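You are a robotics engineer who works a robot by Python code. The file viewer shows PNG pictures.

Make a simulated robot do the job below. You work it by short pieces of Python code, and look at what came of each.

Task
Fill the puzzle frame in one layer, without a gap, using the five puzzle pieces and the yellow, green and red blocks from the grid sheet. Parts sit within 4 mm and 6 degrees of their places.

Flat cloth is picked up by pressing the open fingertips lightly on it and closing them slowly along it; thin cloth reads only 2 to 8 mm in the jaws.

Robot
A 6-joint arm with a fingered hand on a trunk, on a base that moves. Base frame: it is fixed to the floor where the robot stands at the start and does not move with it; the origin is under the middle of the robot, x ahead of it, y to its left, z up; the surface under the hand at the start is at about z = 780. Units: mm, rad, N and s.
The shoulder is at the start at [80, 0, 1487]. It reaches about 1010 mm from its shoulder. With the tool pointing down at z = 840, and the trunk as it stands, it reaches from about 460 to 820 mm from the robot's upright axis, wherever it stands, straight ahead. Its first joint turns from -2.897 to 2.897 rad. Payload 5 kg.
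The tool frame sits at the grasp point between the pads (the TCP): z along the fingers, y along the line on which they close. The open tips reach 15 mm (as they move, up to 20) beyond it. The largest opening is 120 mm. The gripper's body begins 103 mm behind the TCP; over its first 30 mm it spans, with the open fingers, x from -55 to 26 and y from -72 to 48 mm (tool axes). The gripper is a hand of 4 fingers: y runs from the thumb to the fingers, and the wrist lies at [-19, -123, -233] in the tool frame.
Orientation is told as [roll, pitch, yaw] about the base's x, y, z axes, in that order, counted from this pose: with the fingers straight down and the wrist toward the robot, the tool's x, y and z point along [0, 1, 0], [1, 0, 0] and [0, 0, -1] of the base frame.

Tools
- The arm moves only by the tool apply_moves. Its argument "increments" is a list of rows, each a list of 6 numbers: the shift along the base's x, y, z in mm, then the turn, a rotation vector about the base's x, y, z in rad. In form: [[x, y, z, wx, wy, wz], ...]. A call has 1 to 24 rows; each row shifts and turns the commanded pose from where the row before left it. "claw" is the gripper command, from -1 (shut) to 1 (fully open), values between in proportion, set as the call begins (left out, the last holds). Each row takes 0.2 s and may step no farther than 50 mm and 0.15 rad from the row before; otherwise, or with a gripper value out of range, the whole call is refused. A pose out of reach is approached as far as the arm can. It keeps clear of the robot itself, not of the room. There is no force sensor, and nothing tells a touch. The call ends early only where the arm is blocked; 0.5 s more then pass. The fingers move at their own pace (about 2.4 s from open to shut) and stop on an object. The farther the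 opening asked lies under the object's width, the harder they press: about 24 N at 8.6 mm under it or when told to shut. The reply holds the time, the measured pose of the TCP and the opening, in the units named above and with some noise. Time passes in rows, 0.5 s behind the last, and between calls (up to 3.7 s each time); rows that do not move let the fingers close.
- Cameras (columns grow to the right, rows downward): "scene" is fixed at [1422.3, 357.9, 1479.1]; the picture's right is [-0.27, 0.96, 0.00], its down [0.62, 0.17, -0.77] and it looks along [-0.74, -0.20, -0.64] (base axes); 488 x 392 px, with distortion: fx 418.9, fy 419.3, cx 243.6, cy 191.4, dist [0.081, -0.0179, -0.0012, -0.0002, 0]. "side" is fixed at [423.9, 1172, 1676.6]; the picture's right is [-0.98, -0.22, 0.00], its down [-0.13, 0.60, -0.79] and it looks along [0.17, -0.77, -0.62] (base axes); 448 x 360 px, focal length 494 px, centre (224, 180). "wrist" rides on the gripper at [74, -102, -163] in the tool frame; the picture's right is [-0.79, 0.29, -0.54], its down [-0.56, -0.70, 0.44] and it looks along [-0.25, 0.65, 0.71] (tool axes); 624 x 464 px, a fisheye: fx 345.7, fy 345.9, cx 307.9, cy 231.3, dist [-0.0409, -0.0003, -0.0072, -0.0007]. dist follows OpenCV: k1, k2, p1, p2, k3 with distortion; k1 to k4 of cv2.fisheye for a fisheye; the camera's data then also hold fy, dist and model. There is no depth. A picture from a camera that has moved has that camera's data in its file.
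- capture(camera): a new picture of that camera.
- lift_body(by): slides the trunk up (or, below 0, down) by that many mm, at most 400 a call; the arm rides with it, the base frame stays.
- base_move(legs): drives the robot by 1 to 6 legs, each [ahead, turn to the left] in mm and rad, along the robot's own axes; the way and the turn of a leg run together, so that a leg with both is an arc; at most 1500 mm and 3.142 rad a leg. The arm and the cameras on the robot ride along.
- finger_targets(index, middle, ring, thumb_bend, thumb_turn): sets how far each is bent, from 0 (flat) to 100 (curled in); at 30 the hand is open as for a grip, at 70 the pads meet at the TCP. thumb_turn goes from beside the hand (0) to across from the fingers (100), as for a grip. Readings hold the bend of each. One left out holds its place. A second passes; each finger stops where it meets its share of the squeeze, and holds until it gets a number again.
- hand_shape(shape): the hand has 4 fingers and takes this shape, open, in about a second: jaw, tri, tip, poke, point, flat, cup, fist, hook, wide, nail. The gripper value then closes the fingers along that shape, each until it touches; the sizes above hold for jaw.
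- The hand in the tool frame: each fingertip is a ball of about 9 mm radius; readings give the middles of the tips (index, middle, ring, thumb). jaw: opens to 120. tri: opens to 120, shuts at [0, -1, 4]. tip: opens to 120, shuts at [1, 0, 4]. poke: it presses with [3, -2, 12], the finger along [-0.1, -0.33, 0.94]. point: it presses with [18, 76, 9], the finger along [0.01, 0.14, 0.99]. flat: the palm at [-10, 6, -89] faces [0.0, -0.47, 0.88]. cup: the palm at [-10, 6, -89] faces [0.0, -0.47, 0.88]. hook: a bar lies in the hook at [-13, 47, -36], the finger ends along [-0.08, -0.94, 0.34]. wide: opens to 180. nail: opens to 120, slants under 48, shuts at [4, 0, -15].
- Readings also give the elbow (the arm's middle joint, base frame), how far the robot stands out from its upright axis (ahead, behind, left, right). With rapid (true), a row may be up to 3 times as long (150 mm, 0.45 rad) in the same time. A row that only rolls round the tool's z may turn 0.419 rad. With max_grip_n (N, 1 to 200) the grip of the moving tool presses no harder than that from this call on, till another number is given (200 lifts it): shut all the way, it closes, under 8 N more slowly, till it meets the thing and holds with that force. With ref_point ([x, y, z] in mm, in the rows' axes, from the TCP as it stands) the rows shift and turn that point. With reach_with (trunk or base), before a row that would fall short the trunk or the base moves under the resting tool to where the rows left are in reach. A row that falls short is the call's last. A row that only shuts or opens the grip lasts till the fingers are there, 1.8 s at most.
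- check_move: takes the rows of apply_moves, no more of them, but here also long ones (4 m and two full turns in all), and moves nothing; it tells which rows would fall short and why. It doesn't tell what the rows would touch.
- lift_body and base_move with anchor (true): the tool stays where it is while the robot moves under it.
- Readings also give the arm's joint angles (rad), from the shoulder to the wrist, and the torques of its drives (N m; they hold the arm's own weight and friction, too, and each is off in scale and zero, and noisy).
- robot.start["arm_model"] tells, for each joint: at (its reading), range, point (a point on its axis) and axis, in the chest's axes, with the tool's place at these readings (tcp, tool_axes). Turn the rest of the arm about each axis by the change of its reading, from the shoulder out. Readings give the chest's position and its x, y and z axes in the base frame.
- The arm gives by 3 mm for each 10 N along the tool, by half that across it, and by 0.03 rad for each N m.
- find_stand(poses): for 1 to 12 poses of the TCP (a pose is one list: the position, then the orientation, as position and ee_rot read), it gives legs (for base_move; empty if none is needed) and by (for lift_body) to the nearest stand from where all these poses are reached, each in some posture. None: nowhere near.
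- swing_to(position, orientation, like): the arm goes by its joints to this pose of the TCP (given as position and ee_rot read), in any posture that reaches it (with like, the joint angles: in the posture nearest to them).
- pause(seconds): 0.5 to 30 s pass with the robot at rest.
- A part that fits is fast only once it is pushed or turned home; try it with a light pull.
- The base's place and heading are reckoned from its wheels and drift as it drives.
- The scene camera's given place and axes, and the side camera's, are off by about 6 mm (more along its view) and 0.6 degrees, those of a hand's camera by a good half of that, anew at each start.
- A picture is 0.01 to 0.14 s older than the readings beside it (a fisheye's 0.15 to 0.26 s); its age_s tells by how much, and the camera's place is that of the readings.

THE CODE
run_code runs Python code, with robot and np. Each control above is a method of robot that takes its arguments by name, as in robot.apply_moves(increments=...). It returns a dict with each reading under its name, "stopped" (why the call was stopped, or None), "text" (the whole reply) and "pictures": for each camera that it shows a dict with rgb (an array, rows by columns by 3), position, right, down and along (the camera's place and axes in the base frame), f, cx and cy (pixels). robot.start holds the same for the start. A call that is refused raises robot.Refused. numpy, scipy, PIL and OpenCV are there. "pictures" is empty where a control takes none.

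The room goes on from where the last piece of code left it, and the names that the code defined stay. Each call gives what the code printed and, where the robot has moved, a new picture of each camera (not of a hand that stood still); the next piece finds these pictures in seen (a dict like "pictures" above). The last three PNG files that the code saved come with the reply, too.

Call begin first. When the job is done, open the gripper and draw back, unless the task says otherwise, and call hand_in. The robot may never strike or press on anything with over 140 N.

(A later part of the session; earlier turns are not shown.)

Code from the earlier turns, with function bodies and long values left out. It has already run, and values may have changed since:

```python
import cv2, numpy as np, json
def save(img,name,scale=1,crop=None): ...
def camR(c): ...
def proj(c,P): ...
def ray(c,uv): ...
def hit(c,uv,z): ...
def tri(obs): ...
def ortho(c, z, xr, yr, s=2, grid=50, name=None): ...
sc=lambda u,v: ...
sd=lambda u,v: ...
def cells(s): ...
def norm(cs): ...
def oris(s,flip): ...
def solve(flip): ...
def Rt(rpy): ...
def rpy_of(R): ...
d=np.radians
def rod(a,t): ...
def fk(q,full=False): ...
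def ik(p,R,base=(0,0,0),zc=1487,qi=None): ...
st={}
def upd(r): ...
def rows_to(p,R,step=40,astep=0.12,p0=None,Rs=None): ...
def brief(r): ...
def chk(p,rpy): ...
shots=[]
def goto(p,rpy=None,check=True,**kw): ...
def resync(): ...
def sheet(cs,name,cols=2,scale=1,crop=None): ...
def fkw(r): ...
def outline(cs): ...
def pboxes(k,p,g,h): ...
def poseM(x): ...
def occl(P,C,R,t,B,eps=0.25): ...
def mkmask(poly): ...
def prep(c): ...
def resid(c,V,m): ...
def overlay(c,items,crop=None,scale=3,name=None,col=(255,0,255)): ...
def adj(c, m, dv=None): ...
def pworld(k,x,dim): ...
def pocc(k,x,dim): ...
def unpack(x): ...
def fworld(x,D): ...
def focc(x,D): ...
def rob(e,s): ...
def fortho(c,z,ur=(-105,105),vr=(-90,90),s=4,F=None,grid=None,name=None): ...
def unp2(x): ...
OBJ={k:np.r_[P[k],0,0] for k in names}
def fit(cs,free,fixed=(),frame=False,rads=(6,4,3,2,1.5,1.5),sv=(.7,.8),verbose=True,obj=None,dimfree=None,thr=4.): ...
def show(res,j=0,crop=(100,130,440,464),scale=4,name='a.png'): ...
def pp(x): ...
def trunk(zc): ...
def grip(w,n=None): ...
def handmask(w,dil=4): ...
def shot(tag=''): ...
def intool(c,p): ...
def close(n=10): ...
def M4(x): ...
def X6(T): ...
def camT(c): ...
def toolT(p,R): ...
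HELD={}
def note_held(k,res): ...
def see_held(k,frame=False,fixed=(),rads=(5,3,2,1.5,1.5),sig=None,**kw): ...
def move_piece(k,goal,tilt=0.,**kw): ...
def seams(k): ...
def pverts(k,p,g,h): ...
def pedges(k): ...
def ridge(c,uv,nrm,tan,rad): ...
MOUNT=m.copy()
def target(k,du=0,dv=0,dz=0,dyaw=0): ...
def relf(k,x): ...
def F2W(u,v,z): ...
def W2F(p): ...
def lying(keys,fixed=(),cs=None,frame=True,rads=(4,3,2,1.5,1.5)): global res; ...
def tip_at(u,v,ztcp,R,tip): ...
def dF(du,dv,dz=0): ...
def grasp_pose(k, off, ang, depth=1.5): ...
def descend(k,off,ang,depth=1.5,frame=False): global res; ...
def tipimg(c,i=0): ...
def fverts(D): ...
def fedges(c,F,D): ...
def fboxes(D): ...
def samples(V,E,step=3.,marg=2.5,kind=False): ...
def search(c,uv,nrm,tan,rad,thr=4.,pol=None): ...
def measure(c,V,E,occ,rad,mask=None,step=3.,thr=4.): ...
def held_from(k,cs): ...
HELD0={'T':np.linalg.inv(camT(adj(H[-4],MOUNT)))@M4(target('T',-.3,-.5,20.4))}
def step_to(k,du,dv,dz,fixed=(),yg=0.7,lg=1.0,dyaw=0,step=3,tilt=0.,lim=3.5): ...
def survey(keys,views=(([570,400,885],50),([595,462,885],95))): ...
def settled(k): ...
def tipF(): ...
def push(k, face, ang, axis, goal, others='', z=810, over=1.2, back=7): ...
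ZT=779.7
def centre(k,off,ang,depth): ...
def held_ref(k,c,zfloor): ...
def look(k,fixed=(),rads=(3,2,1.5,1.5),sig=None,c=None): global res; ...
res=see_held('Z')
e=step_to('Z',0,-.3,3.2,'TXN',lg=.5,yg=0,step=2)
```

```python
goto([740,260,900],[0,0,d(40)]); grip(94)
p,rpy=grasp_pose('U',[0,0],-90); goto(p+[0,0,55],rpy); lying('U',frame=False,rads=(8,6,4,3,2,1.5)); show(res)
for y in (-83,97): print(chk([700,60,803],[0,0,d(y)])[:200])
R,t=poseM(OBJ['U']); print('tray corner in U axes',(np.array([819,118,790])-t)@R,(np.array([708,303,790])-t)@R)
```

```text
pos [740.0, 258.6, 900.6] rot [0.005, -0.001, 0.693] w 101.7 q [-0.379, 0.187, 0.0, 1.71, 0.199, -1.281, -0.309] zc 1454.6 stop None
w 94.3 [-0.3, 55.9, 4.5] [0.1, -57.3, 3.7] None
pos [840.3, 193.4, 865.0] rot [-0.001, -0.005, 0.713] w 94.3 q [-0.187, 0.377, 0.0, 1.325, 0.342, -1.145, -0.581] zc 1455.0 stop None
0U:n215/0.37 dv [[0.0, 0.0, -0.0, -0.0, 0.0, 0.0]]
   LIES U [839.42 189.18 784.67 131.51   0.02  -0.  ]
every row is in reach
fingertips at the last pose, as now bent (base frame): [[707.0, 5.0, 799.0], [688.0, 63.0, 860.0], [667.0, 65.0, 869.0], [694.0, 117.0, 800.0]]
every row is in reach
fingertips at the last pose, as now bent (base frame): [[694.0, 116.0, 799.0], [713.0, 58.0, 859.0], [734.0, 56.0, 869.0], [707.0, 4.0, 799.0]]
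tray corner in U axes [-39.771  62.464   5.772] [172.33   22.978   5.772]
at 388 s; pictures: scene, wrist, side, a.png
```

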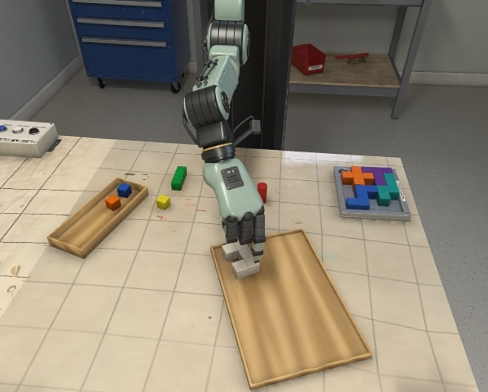

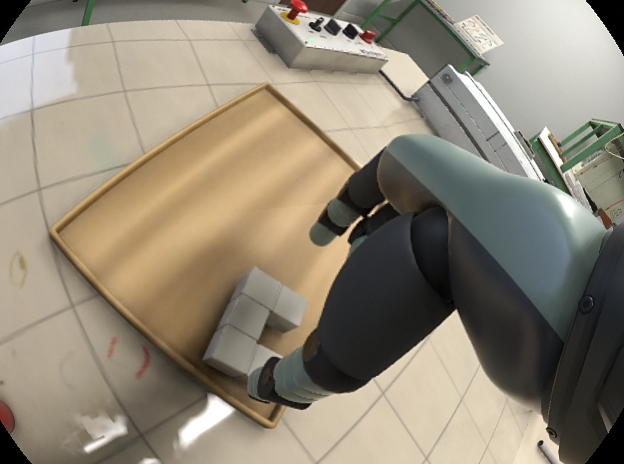

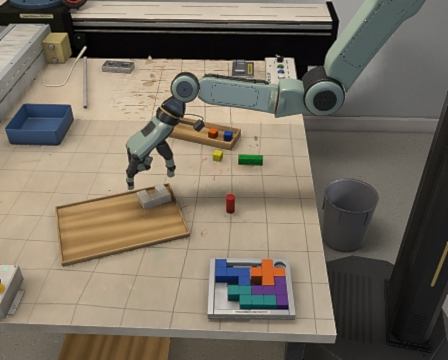

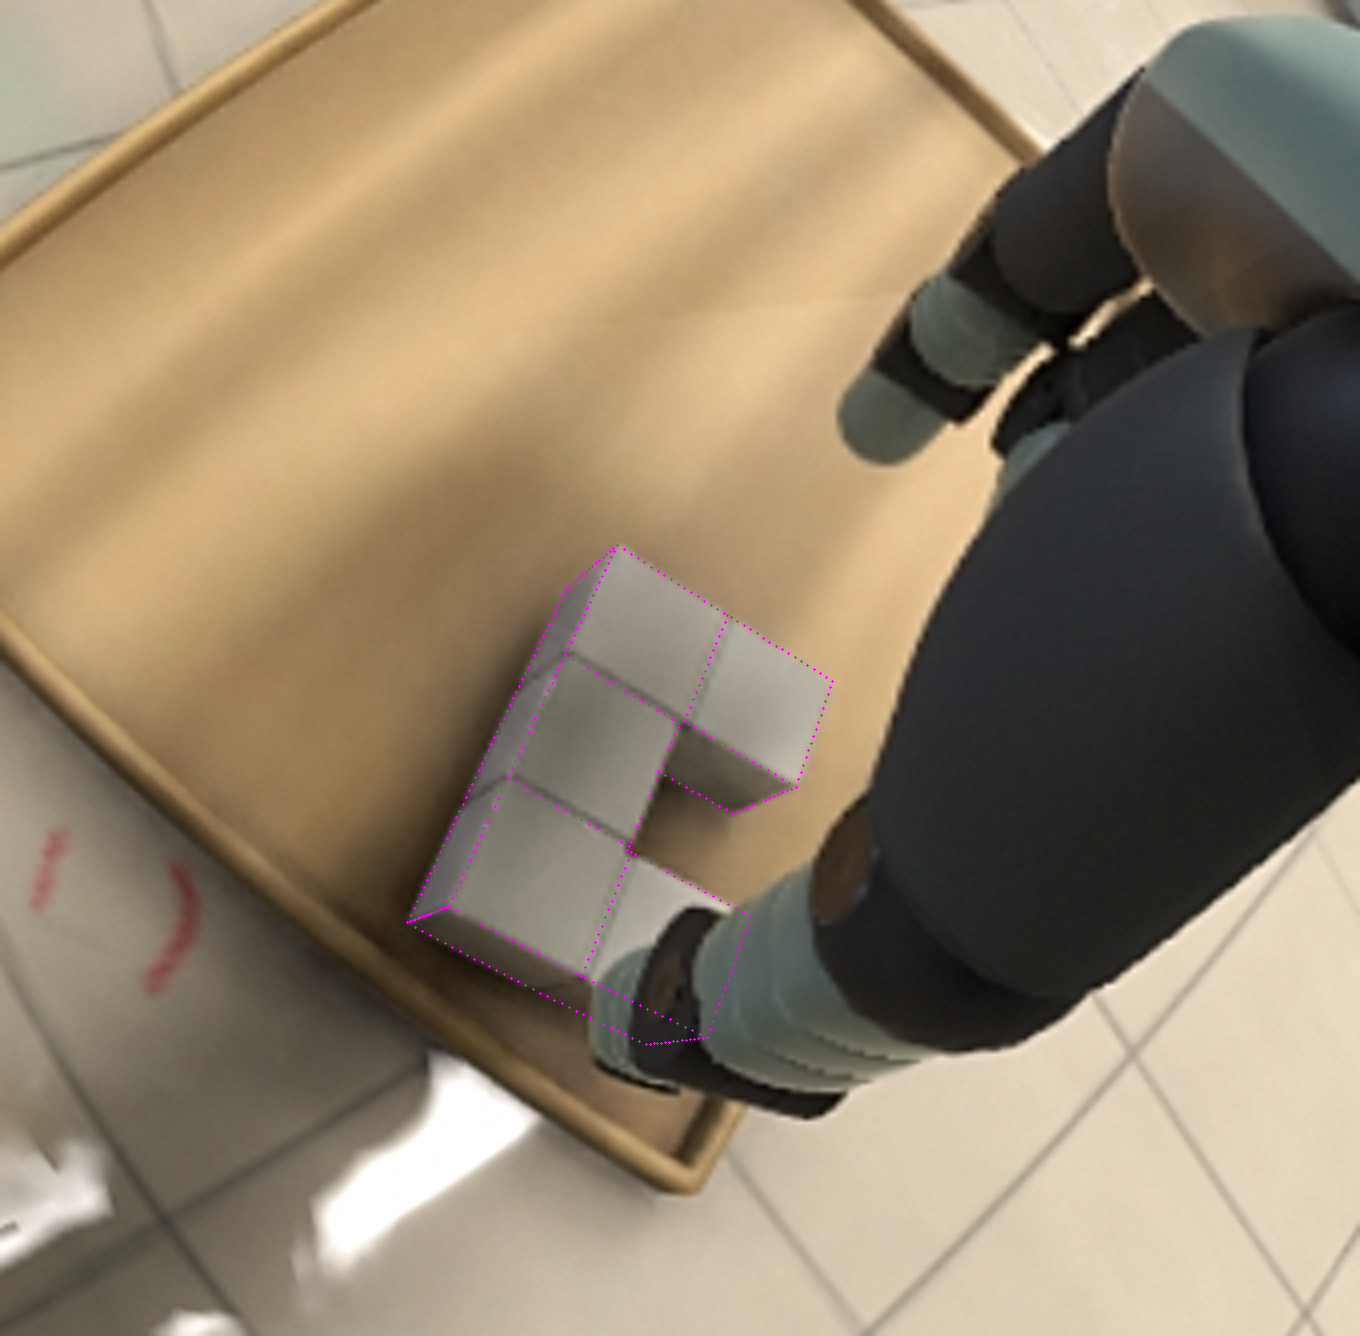

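```python
grip(89); offU=np.array([0,-1.5])
descend('U',offU,-90,depth=0.8); centre('U',offU,-90,0.8); lying('U',frame=False); note_held('U',res)
close(10); res=see_held('U')
goto(st['cp']+[0,0,12],step=4); res=see_held('U')
goto(st['cp']+[0,0,65],step=15); res=see_held('U'); show(res);
```

```text
w 91.3 [0.0, 53.1, 4.9] [-0.3, -55.7, 4.4] None
bias [-0.407  3.031  2.052]
pos [840.4, 189.8, 827.6] rot [-0.001, -0.005, 0.713] w 91.3 q [-0.18, 0.379, 0.0, 1.215, 0.365, -1.045, -0.63] zc 1455.3 stop None
0U:n185/0.41 dv [[-0.0, 0.0, -0.0, -0.0, 0.0, 0.0]]
   LIES U [840.62 188.37 784.49 131.36   0.04   0.06]
pos [842.6, 186.4, 807.7] rot [-0.001, -0.003, 0.713] w 91.3 q [-0.176, 0.391, 0.0, 1.138, 0.38, -0.988, -0.661] zc 1455.3 stop None
0U:n172/0.43 dv [[0.0, 0.0, -0.0, -0.0, 0.0, 0.0]]
   LIES U [839.92 187.89 784.56 131.4    0.04   0.07]
pinch centre in tool [ 2.887  0.451 -0.549] yaw err 0.5466650280986143
pos [841.5, 189.6, 807.7] rot [-0.001, -0.005, 0.713] w 91.3 q [-0.18, 0.387, 0.0, 1.143, 0.379, -0.986, -0.656] zc 1455.2 stop None
0U:n163/0.44 dv [[0.0, 0.0, -0.0, -0.0, 0.0, 0.0]]
   LIES U [840.53 188.29 784.61 131.36   0.06   0.07]
w 73.5 [0.0, 43.9, 5.3] [-1.0, -48.6, 4.0] None
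0U:n158/0.36 dv [[0.0, -0.0, -0.0, -0.0, 0.0, -0.0]]
U [839.05 189.88 785.16 131.53   0.37   0.68] sd [0.39 0.18 0.57 0.16 0.37 0.3 ] slip [ 0.64  0.07  0.99  0.07  0.19 -0.53] w 73.5
pos [840.5, 188.9, 820.0] rot [0.001, -0.004, 0.716] w 73.6 q [-0.182, 0.379, 0.0, 1.192, 0.37, -1.023, -0.641] zc 1455.2 stop None
0U:n160/0.30 dv [[0.0, 0.0, -0.0, 0.0, -0.0, -0.0]]
U [837.9  188.3  796.96 131.18  -0.25   1.12] sd [0.43 0.2  0.6  0.17 0.38 0.34] slip [ 0.13  0.29  0.38 -0.28  0.75  0.17] w 73.6
pos [841.0, 188.9, 885.7] rot [0.001, -0.004, 0.716] w 73.6 q [-0.182, 0.377, 0.0, 1.388, 0.337, -1.204, -0.565] zc 1455.2 stop None
0U:n159/0.32 dv [[-0.0, -0.0, 0.0, -0.0, -0.0, -0.0]]
U [838.22 187.92 863.33 131.19  -0.42   0.73] sd [0.38 0.17 0.53 0.14 0.35 0.33] slip [-0.22 -0.41 -0.4   0.02 -0.24  0.33] w 73.6
at 401 s; pictures: scene, wrist, side, a.png
```

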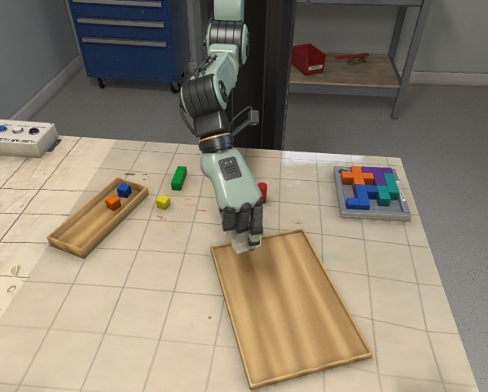

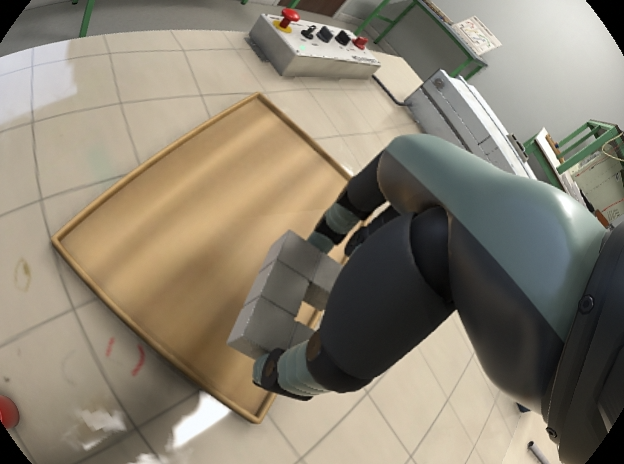

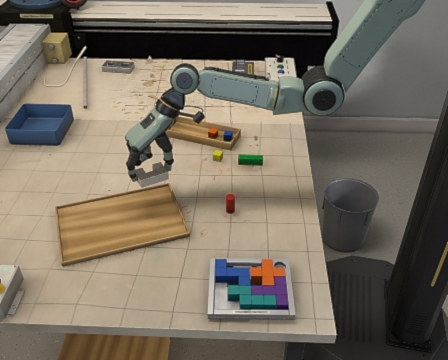

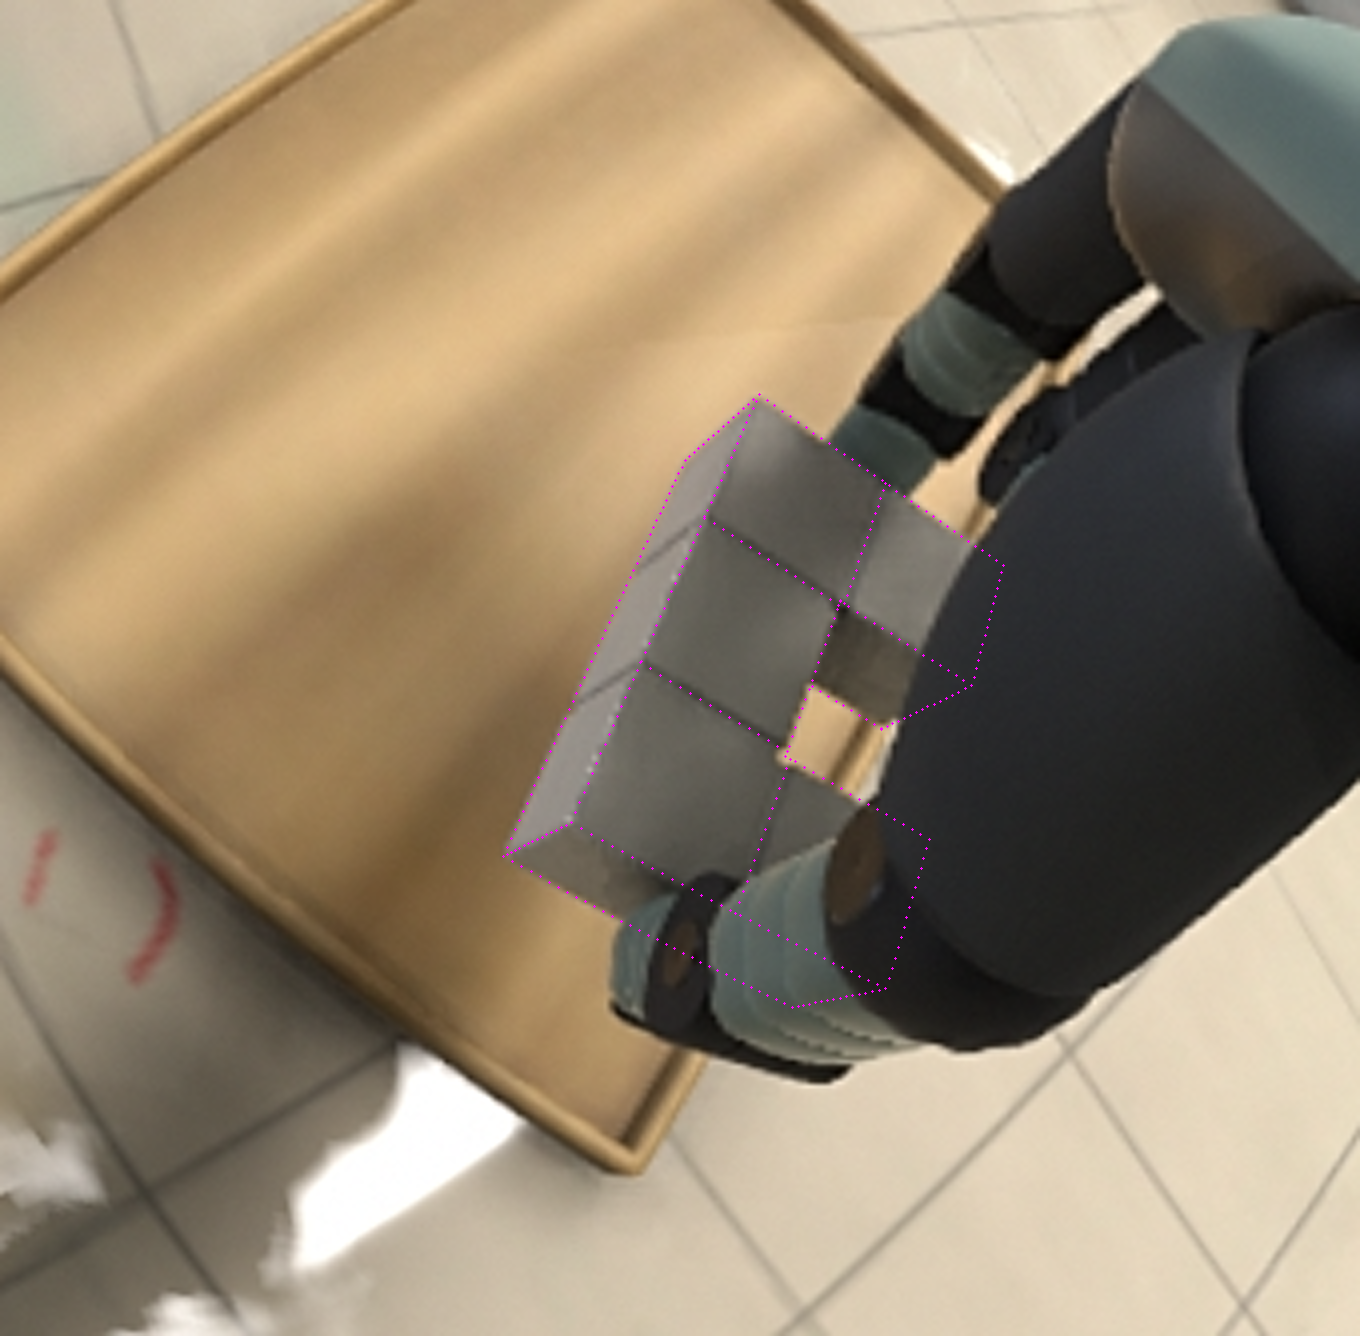

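```python
goto([730,70,885],[0,0,d(-20)]); goto([705,62,880],[0,0,d(-83)]); res=see_held('U')
goto([705,62,825],step=15); res=see_held('U')
goto(st['cp']+[0,0,-(st['p'][2]-803.6)],step=5); res=see_held('U'); print(st['r']['joint torques'])
grip(96); OBJ['U'][2]=ZT; OBJ['U'][4:]=0; goto(st['cp']+[0,0,25],step=6); goto(st['cp']+[0,0,55],step=15); c1=shot('look')
goto(st['cp'],[0,0,d(5)]); c3=shot('look')
lying('U',cs=[c1,c3],frame=False)
p,rpy=grasp_pose('U',[4,0],90); goto(p+[0,0,70],rpy); goto(p+[0,0,45],rpy); lying('U',frame=False); show(res);
```

```text
pos [730.7, 69.7, 885.2] rot [-0.002, -0.004, -0.353] w 73.6 q [-0.258, 0.012, 0.0, 1.88, -0.365, -1.351, 0.59] zc 1455.2 stop None
pos [705.0, 63.3, 881.3] rot [0.001, -0.001, -1.45] w 73.6 q [-0.403, 0.225, 0.0, 1.599, -0.67, -1.941, 1.641] zc 1455.2 stop None
0U:n156/0.42 dv [[0.0, -0.0, -0.0, 0.0, -0.0, 0.0]]
U [706.34  65.29 859.71   7.47   0.03   1.38] sd [0.15 0.44 0.62 0.16 0.38 0.32] slip [-0.1   0.21  0.08  0.16 -0.58  1.5 ] w 73.6
pos [704.9, 61.8, 825.9] rot [-0.003, -0.001, -1.446] w 71.8 q [-0.401, 0.22, 0.0, 1.445, -0.641, -1.813, 1.737] zc 1455.2 stop None
0U:n156/0.40 dv [[0.0, 0.0, 0.0, -0.0, 0.0, 0.0]]
U [707.47  63.74 802.81   7.75   0.32   1.48] sd [0.15 0.49 0.65 0.19 0.43 0.29] slip [-0.46 -0.62 -0.37  0.33  0.25  0.09] w 71.6
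pos [705.7, 62.8, 803.1] rot [-0.003, -0.001, -1.446] w 71.6 q [-0.401, 0.22, 0.0, 1.377, -0.632, -1.759, 1.777] zc 1455.2 stop None
0U:n144/0.43 dv [[0.0, 0.0, 0.0, -0.0, -0.0, 0.0]]
U [704.39  63.54 779.58   7.69   0.13   2.23] sd [0.32 0.49 0.67 0.2  0.39 0.52] slip [-0.56 -0.37 -0.35 -0.05 -0.13  0.7 ] w 71.6
[-0.54, 13.76, 0.89, 8.7, -1.07, -0.5, 0.12]
w 95.8 [0.8, 56.6, 5.6] [-0.4, -57.5, 3.5] None
pos [704.4, 63.0, 828.1] rot [-0.001, -0.001, -1.446] w 95.8 q [-0.405, 0.213, 0.0, 1.457, -0.641, -1.82, 1.735] zc 1455.2 stop None
pos [705.6, 63.0, 884.4] rot [-0.001, -0.001, -1.446] w 95.8 q [-0.405, 0.225, 0.0, 1.606, -0.672, -1.946, 1.634] zc 1455.2 stop None
pos [705.4, 61.7, 883.9] rot [-0.003, -0.005, 0.084] w 95.8 q [-0.099, -0.072, 0.0, 1.963, -0.012, -1.241, 0.014] zc 1455.2 stop None
0U:n234/0.45 1U:n213/0.55 dv [[-0.0, 0.0, -0.0, 0.0, 0.0, -0.0], [0.0, -0.0, 0.0, -0.0, -0.0, -0.0]]
   LIES U [705.97  63.18 779.64   7.78   0.     0.05]
pos [712.1, 64.0, 874.1] rot [-0.006, 0.0, 1.703] w 95.8 q [0.108, 0.325, 0.0, 1.433, 0.656, -1.862, -1.653] zc 1455.3 stop None
pos [713.7, 63.9, 847.9] rot [-0.003, -0.002, 1.702] w 95.8 q [0.108, 0.325, 0.0, 1.358, 0.646, -1.803, -1.696] zc 1455.3 stop None
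0U:n211/0.37 dv [[-0.0, -0.0, -0.0, 0.0, 0.0, -0.0]]
   LIES U [706.6   64.28 779.78   7.96  -0.02  -0.01]
at 424 s; pictures: scene, wrist, side, a.png
```

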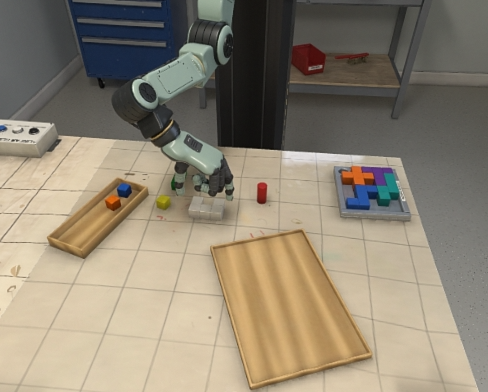

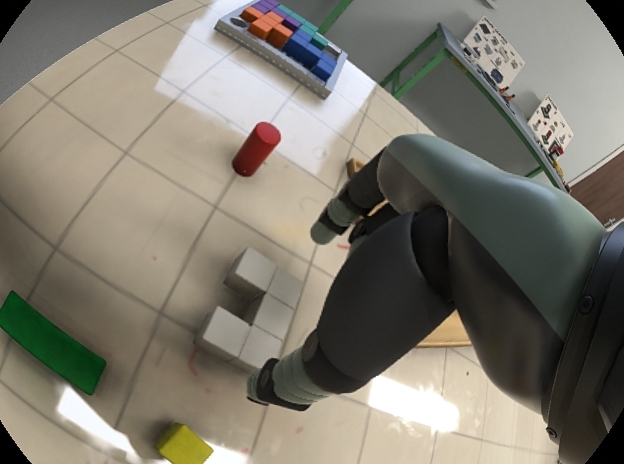

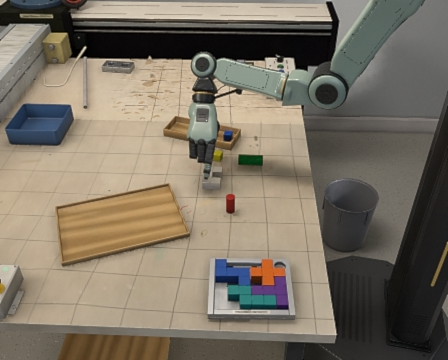

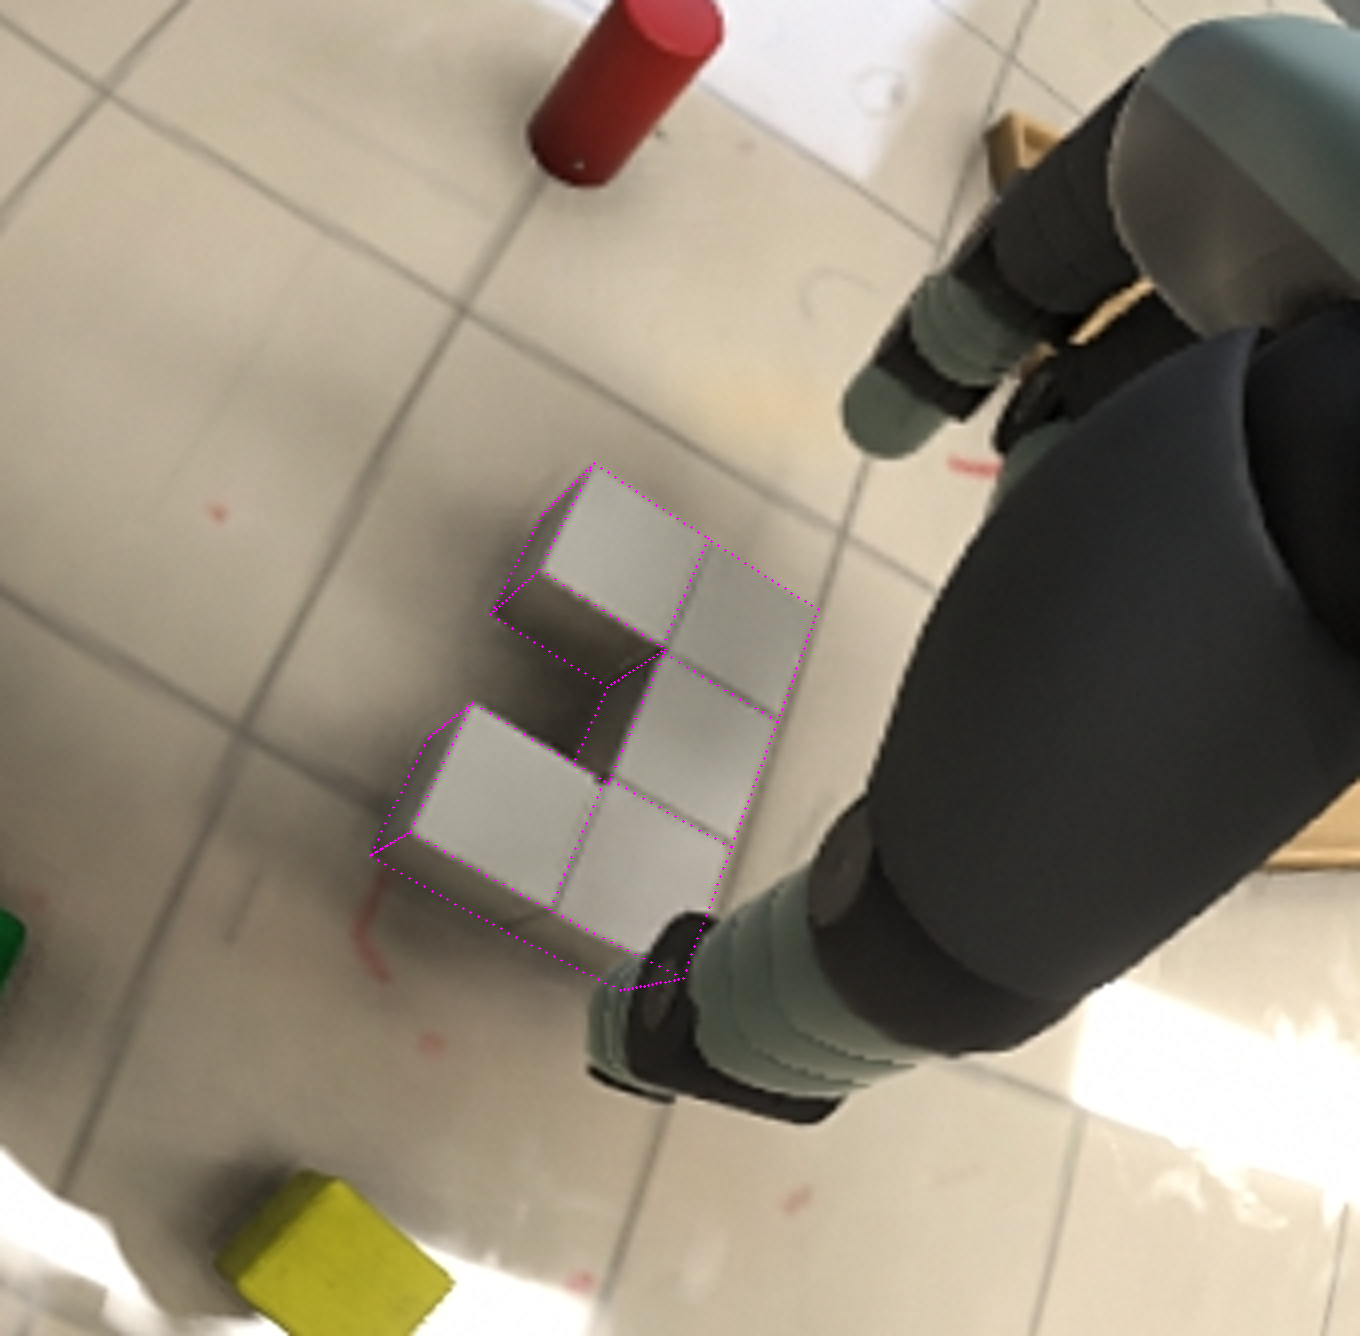

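```python
offU=np.array([4,0.]); grip(92)
descend('U',offU,90,depth=0.5); centre('U',offU,90,0.5); lying('U',frame=False); note_held('U',res); print(st['p'],st['cp'],fkw(st['r'])[0])
close(10); res=see_held('U'); held_ref('U',shots[-1],ZT)
goto(st['cp']+[0,0,12],step=4); res=see_held('U')
goto(st['cp']+[0,0,75],step=15); res=see_held('U'); show(res); print(pp(X6(np.linalg.inv(HELD0['U'])@HELD['U'])))
```

```text
w 93.8 [-0.3, 55.5, 4.9] [-0.2, -56.0, 4.0] None
bias [3.465 0.182 0.18 ]
pos [711.0, 64.0, 824.4] rot [-0.003, 0.001, 1.708] w 93.8 q [0.105, 0.323, 0.0, 1.293, 0.635, -1.751, -1.742] zc 1455.3 stop None
0U:n199/0.43 dv [[-0.0, 0.0, -0.0, 0.0, 0.0, 0.0]]
   LIES U [708.55  63.66 779.73   7.93  -0.04   0.  ]
pos [710.9, 64.5, 804.6] rot [-0.001, -0.001, 1.708] w 93.8 q [0.105, 0.33, 0.0, 1.223, 0.63, -1.7, -1.778] zc 1455.2 stop None
0U:n169/0.47 dv [[0.0, -0.0, -0.0, -0.0, -0.0, -0.0]]
   LIES U [707.74  64.25 779.81   7.99  -0.     0.02]
pinch centre in tool [-0.732  0.205  0.682] yaw err 0.12562672598614652
0U:n173/0.47 dv [[0.0, 0.0, -0.0, -0.0, -0.0, 0.0]]
   LIES U [707.67  64.23 779.84   7.95  -0.01   0.02]
[711.   64.5 804.8] [709.743  64.542 803.845] [712.138  65.347 805.444]
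w 72.2 [-0.1, 45.4, 5.3] [0.3, -46.3, 2.9] None
0U:n165/0.45 dv [[0.0, -0.0, -0.0, -0.0, 0.0, -0.0]]
U [706.96  64.67 781.46   8.28  -0.4    0.18] sd [0.17 0.57 0.7  0.17 0.4  0.37] slip [-0.74  0.55  1.82  0.33 -0.36  0.21] w 72.2
0U:n167/0.45 dv [[-0.0, -0.0, -0.0, -0.0, 0.0, -0.0]]
ref [707.17  65.54 780.35   8.41   0.     0.09]
pos [713.2, 64.4, 817.0] rot [-0.003, 0.001, 1.708] w 72.2 q [0.105, 0.326, 0.0, 1.264, 0.634, -1.73, -1.758] zc 1455.2 stop None
0U:n170/0.46 dv [[0.0, 0.0, -0.0, -0.0, 0.0, 0.0]]
U [706.75  65.67 791.61   8.21  -0.7   -0.16] sd [0.19 0.35 0.48 0.18 0.28 0.44] slip [-0.16 -0.8   0.99 -0.12 -0.68 -0.19] w 73.4
pos [711.2, 63.8, 890.4] rot [-0.003, 0.001, 1.708] w 72.6 q [0.106, 0.328, 0.0, 1.48, 0.665, -1.904, -1.625] zc 1455.2 stop None
0U:n179/0.46 dv [[0.0, -0.0, 0.0, 0.0, -0.0, -0.0]]
U [706.06  63.94 865.99   7.83  -0.49   0.8 ] sd [0.12 0.32 0.44 0.16 0.28 0.3 ] slip [-0.48  0.4  -0.32 -0.44  0.31  0.88] w 72.6
[-0.65 -0.4   0.66 -0.57 -0.37  0.69]
at 436 s; pictures: scene, wrist, side, a.png
```

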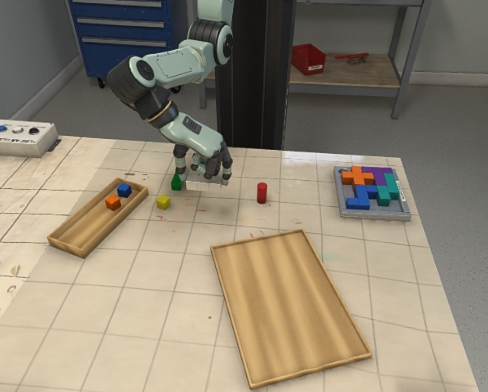

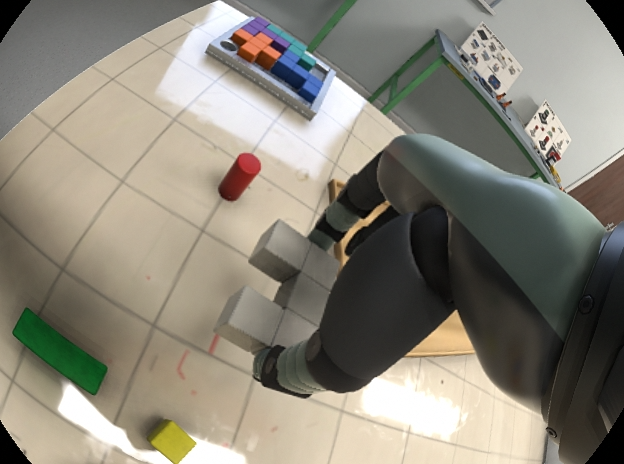

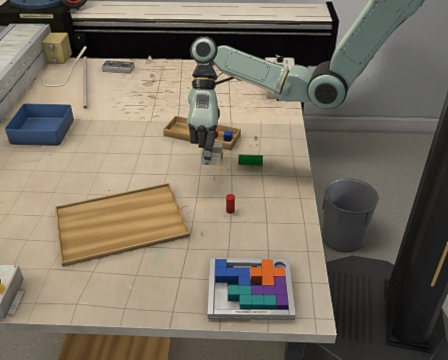

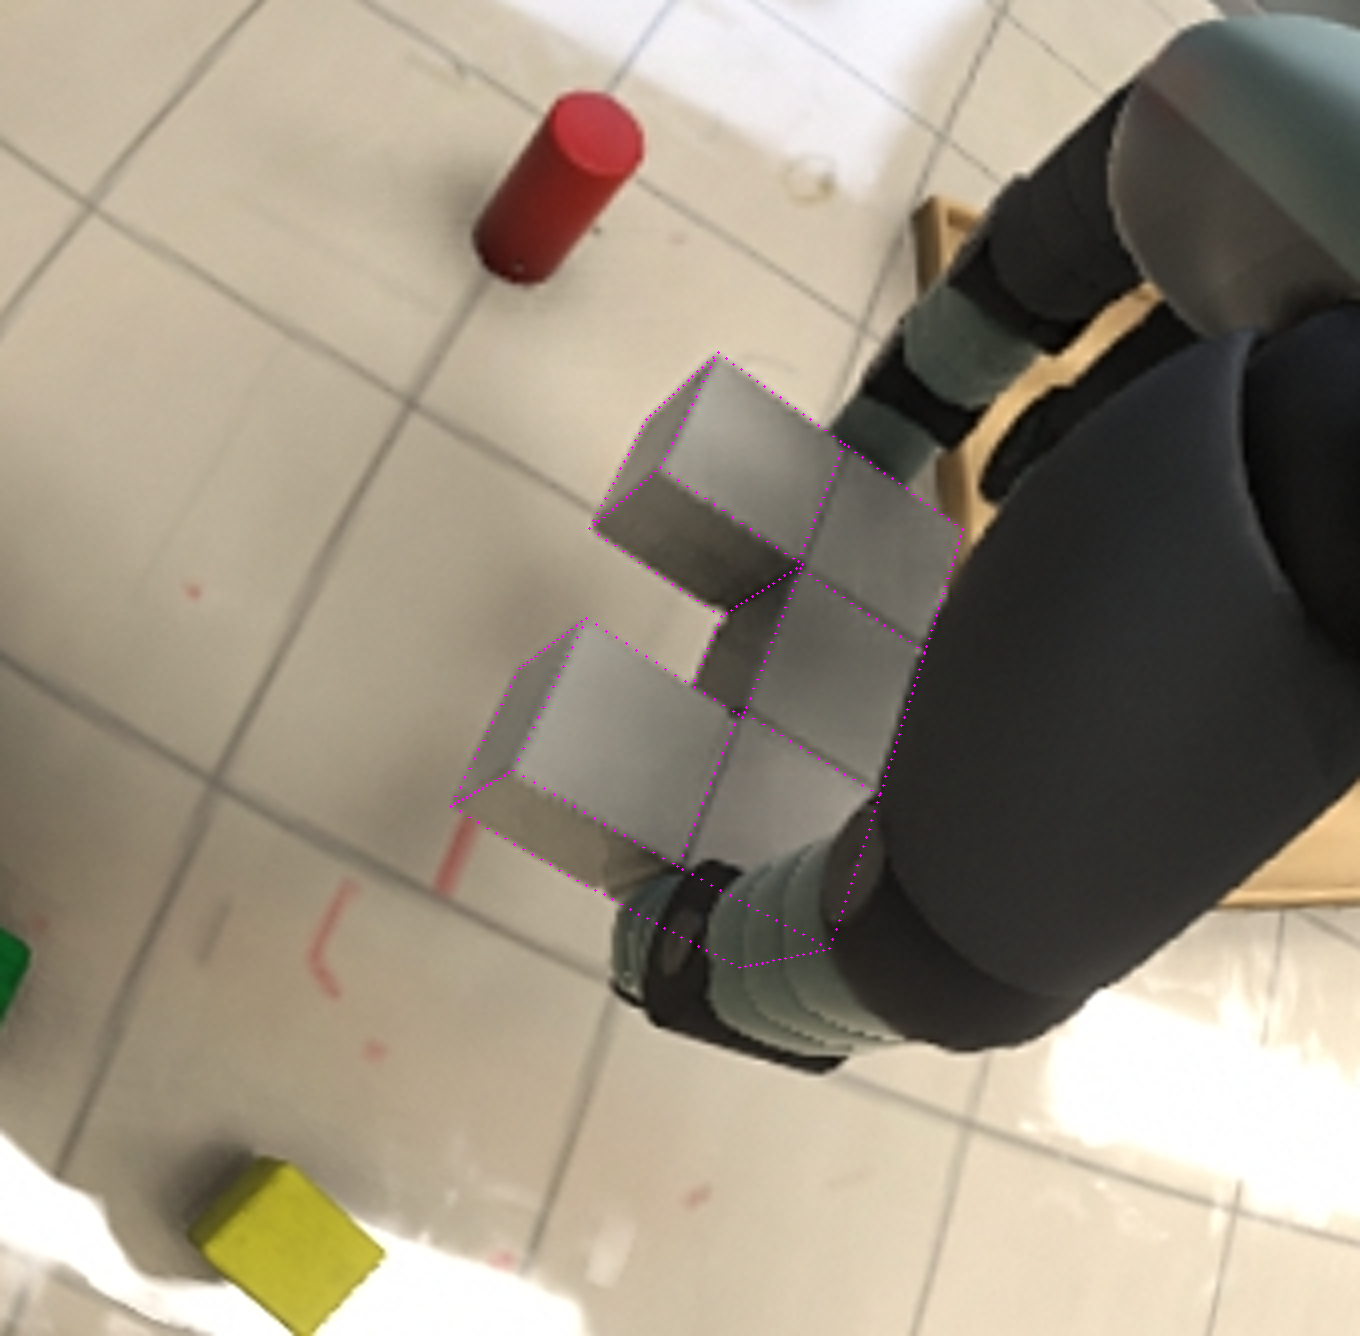

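```python
goto([700,330,890],[0,0,d(99)],step=25); res=see_held('U'); print(pp(X6(np.linalg.inv(HELD0['U'])@HELD['U'])))
Ta=HELD0['U'].copy(); dX=X6(np.linalg.inv(Ta)@HELD['U']); HELD0['U']=Ta@M4(dX*.5)
OBJ['U']=X6(camT(adj(shots[-1],MOUNT))@HELD0['U'])
move_piece('U',target('U',dz=55),step=25); e=look('U','TXNZ')
e=step_to('U',.7,.1,33,'TXNZ',step=8); e=step_to('U',.7,.1,28,'TXNZ',lg=.8); show(res,crop=(60,100,420,464));
```

```text
pos [701.0, 330.4, 889.7] rot [-0.001, 0.0, 1.718] w 72.7 q [-0.405, 0.414, 0.0, 1.344, 0.621, -1.569, -1.255] zc 1455.2 stop None
0U:n177/0.50 dv [[-0.0, -0.0, 0.0, 0.0, 0.0, -0.0]]
U [696.76 331.38 863.56   9.13  -0.18   0.52] sd [0.13 0.36 0.48 0.16 0.28 0.33] slip [ 0.39  0.18 -0.32  0.25  0.19 -0.47] w 72.6
[-0.26 -0.22  0.34 -0.31 -0.19  0.22]
pos [580.2, 473.0, 871.0] rot [-0.004, -0.001, 1.768] w 72.5 q [-0.752, 0.361, 0.0, 1.37, 0.548, -1.379, -1.026] zc 1455.3 stop None
0U:n176/0.56 dv [[0.0, 0.0, -0.0, -0.0, 0.0, 0.0]]
   REL U [ 0.05 -2.48 57.94 -0.63  0.19  0.25] in-hand [-0.25 -0.08  0.09 -0.48 -0.02 -0.01] w 72.5 dv [ 0.1  0.4 -0.   0.3 -0.8  0.3] T[-0.5 -0.2 -0.3] X[ 0.1 -0.2 -0.9] N[-0.4 -0.5  0.1] Z[ 0.6  0.2 -0.1]
0U:n176/0.53 dv [[0.0, 0.0, -0.0, -0.0, 0.0, 0.0]]
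   REL U [ 0.07  0.39 33.35 -0.09  0.23  0.22] in-hand [-0.23 -0.07  0.1  -0.53 -0.01 -0.03] w 72.5 dv [-0.2 -1.  -0.7  0.  -0.8 -0.1] T[-0.5 -0.3 -0.1] X[ 0.1 -0.3 -0.7] N[-0.5 -0.5  0.2] Z[ 0.6  0.1 -0.2]
   tcp [580.1, 475.8, 845.5] lag [ 1.7 -1.   1.2] tq [-0.5, 17.14, 0.57, 9.67, 1.01, 0.52, 0.03]
0U:n172/0.48 dv [[0.0, 0.0, -0.0, -0.0, 0.0, 0.0]]
   REL U [ 0.49  0.65 27.13  0.21  0.3   0.17] in-hand [-0.1  -0.2   0.04 -0.26  0.12 -0.17] w 73.7 dv [-0.2  0.1 -0.1  0.4 -0.7 -0.7] T[-0.5 -0.3 -0.1] X[ 0.2 -0.3 -0.7] N[-0.5 -0.5  0.2] Z[ 0.8  0.1 -0.5]
   tcp [579.9, 476.7, 841.2] lag [1.  0.  2.2] tq [0.01, 17.0, 0.39, 10.1, 0.88, 0.47, 0.13]
at 445 s; pictures: scene, wrist, side, a.png
```

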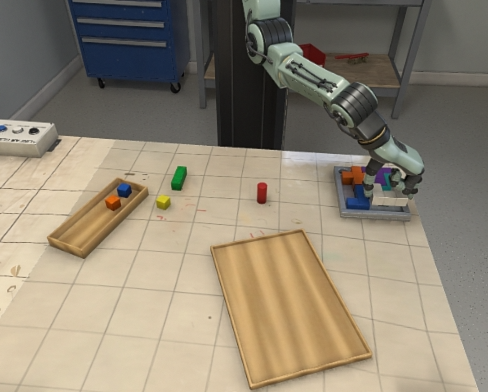

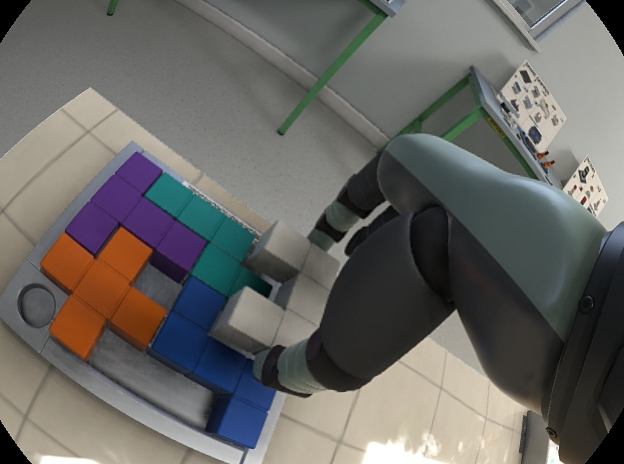

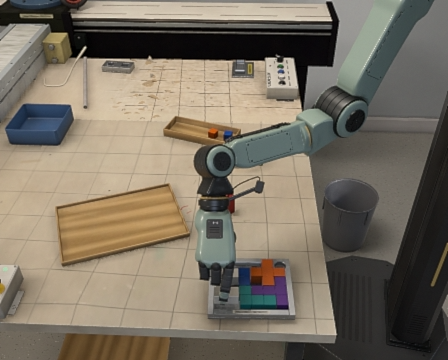

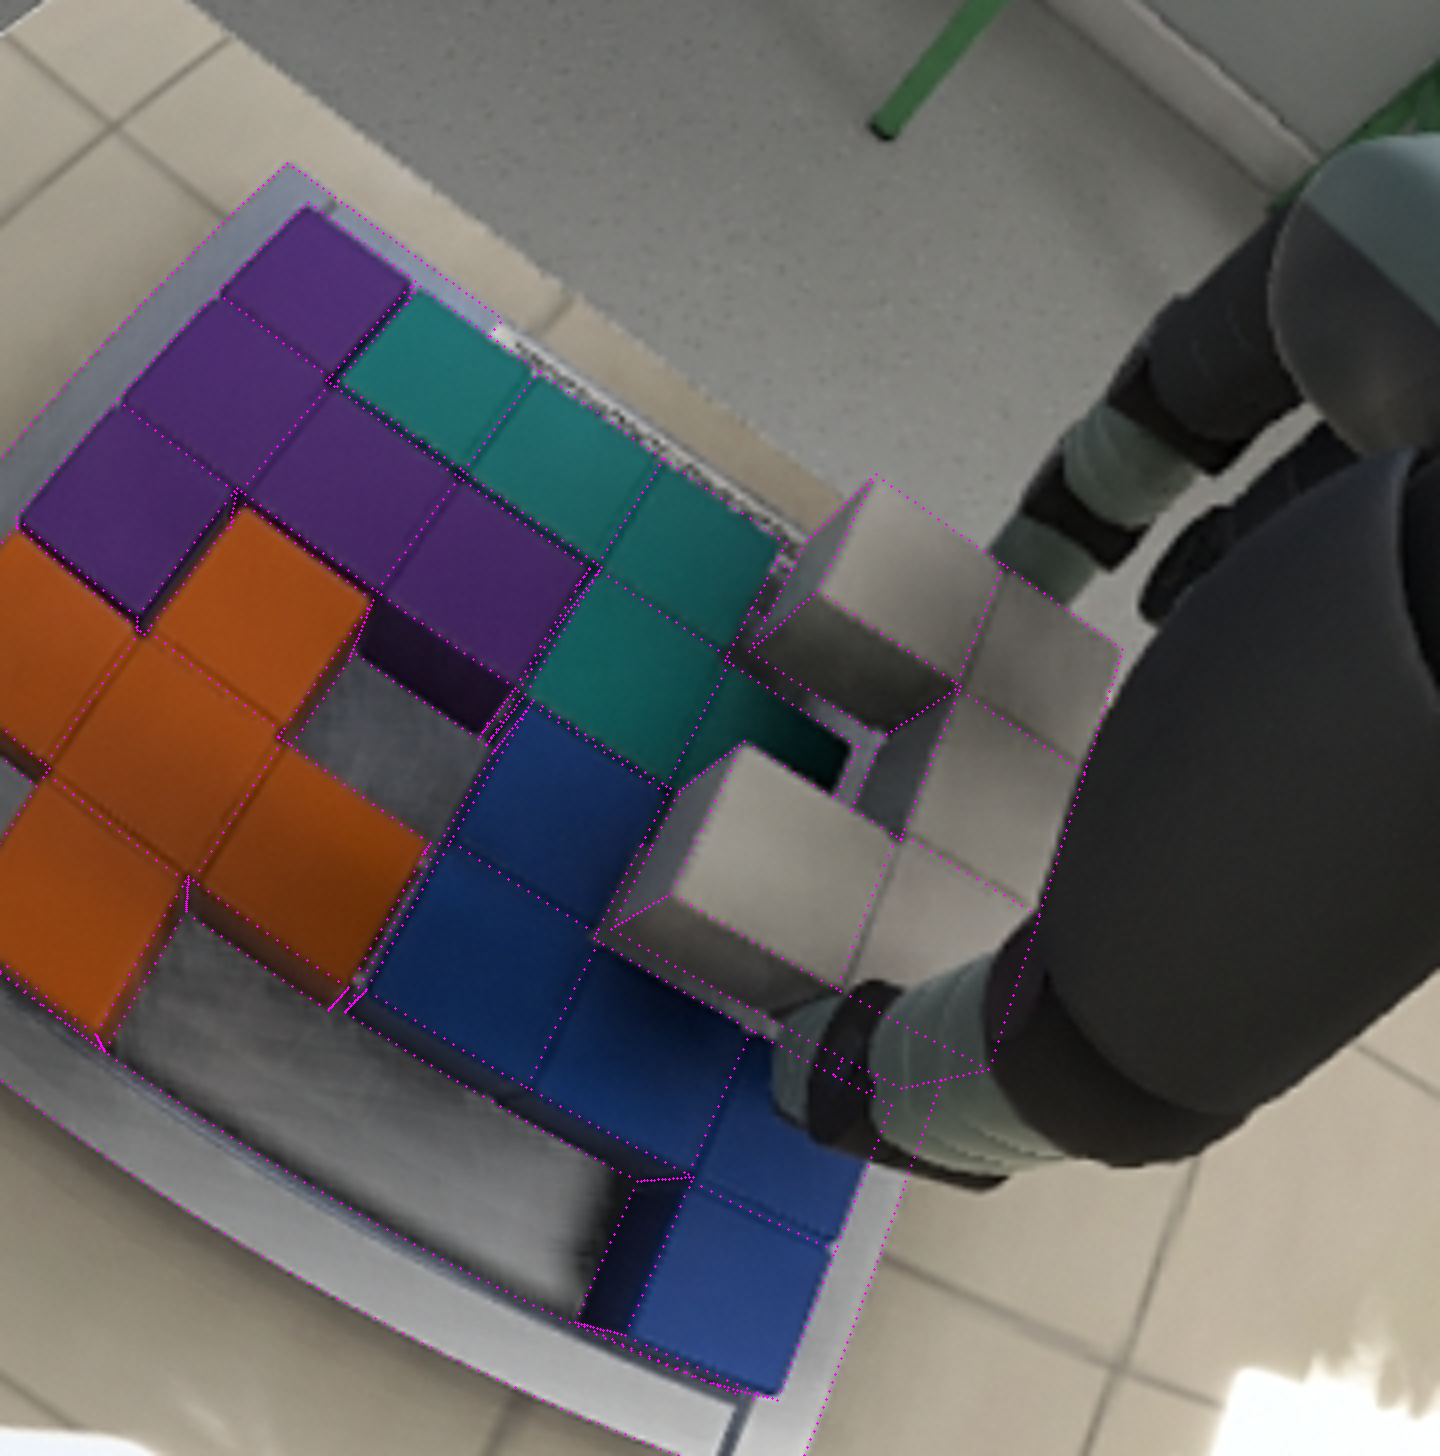

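```python
e=step_to('U',.7,-.1,26.5,'TXNZ',lg=.7,yg=.5)
if abs(e[1]+.1)<.9 and abs(e[0]-.7)<1.0 and abs(e[3])<1:
    e=step_to('U',.6,-.1,21,'TXNZ',lg=.5,yg=.3); e=step_to('U',0,-.1,16.5,'TXNZ',lg=.7,yg=.3,step=2)
show(res,crop=(60,100,420,464));
```

```text
0U:n175/0.47 dv [[0.0, 0.0, -0.0, -0.0, 0.0, 0.0]]
   REL U [ 0.97  0.15 26.49  0.23  0.22  0.11] in-hand [-0.1  -0.24  0.04 -0.21  0.08 -0.15] w 73.7 dv [-1.6 -0.7  0.7  0.4 -0.1 -0.5] T[-0.5 -0.3 -0.2] X[ 0.1 -0.3 -0.7] N[-0.5 -0.5  0.2] Z[ 0.7  0.1 -0.3]
   tcp [581.5, 476.7, 839.5] lag [2.3 0.5 1.2] tq [-0.3, 17.52, 0.14, 9.78, 0.98, 0.56, 0.1]
0U:n157/0.48 dv [[0.0, 0.0, -0.0, -0.0, 0.0, 0.0]]
   REL U [ 0.12 -0.8  21.3   0.16  0.14  0.17] in-hand [-0.14 -0.22  0.07 -0.23  0.04 -0.08] w 73.7 dv [-0.1 -0.7  1.   0.5 -0.8  0.2] T[-0.4 -0.3 -0.2] X[ 0.1 -0.3 -0.8] N[-0.6 -0.4  0.3] Z[ 0.7  0.  -0.3]
   tcp [580.7, 473.6, 834.4] lag [ 1.7 -2.4  1.5] tq [-0.45, 17.49, -0.02, 9.8, 0.92, 0.52, 0.13]
0U:n142/0.49 dv [[-0.0, 0.0, -0.0, -0.0, 0.0, 0.0]]
   REL U [ 0.47  0.57 15.92 -0.14  0.07  0.12] in-hand [-0.05 -0.29  0.04 -0.07 -0.02 -0.16] w 73.7 dv [-0.4 -0.2 -0.2 -0.1 -0.5 -0.5] T[-0.4 -0.4 -0.1] X[ 0.2 -0.3 -0.7] N[-0.4 -0.3  0.7] Z[ 0.6 -0.  -0.1]
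   tcp [580.3, 476.1, 828.6] lag [ 1.5 -0.4  0.5] tq [-0.71, 17.31, -0.17, 9.56, 0.97, 0.56, 0.15]
at 449 s; pictures: scene, wrist, side, a.png
```

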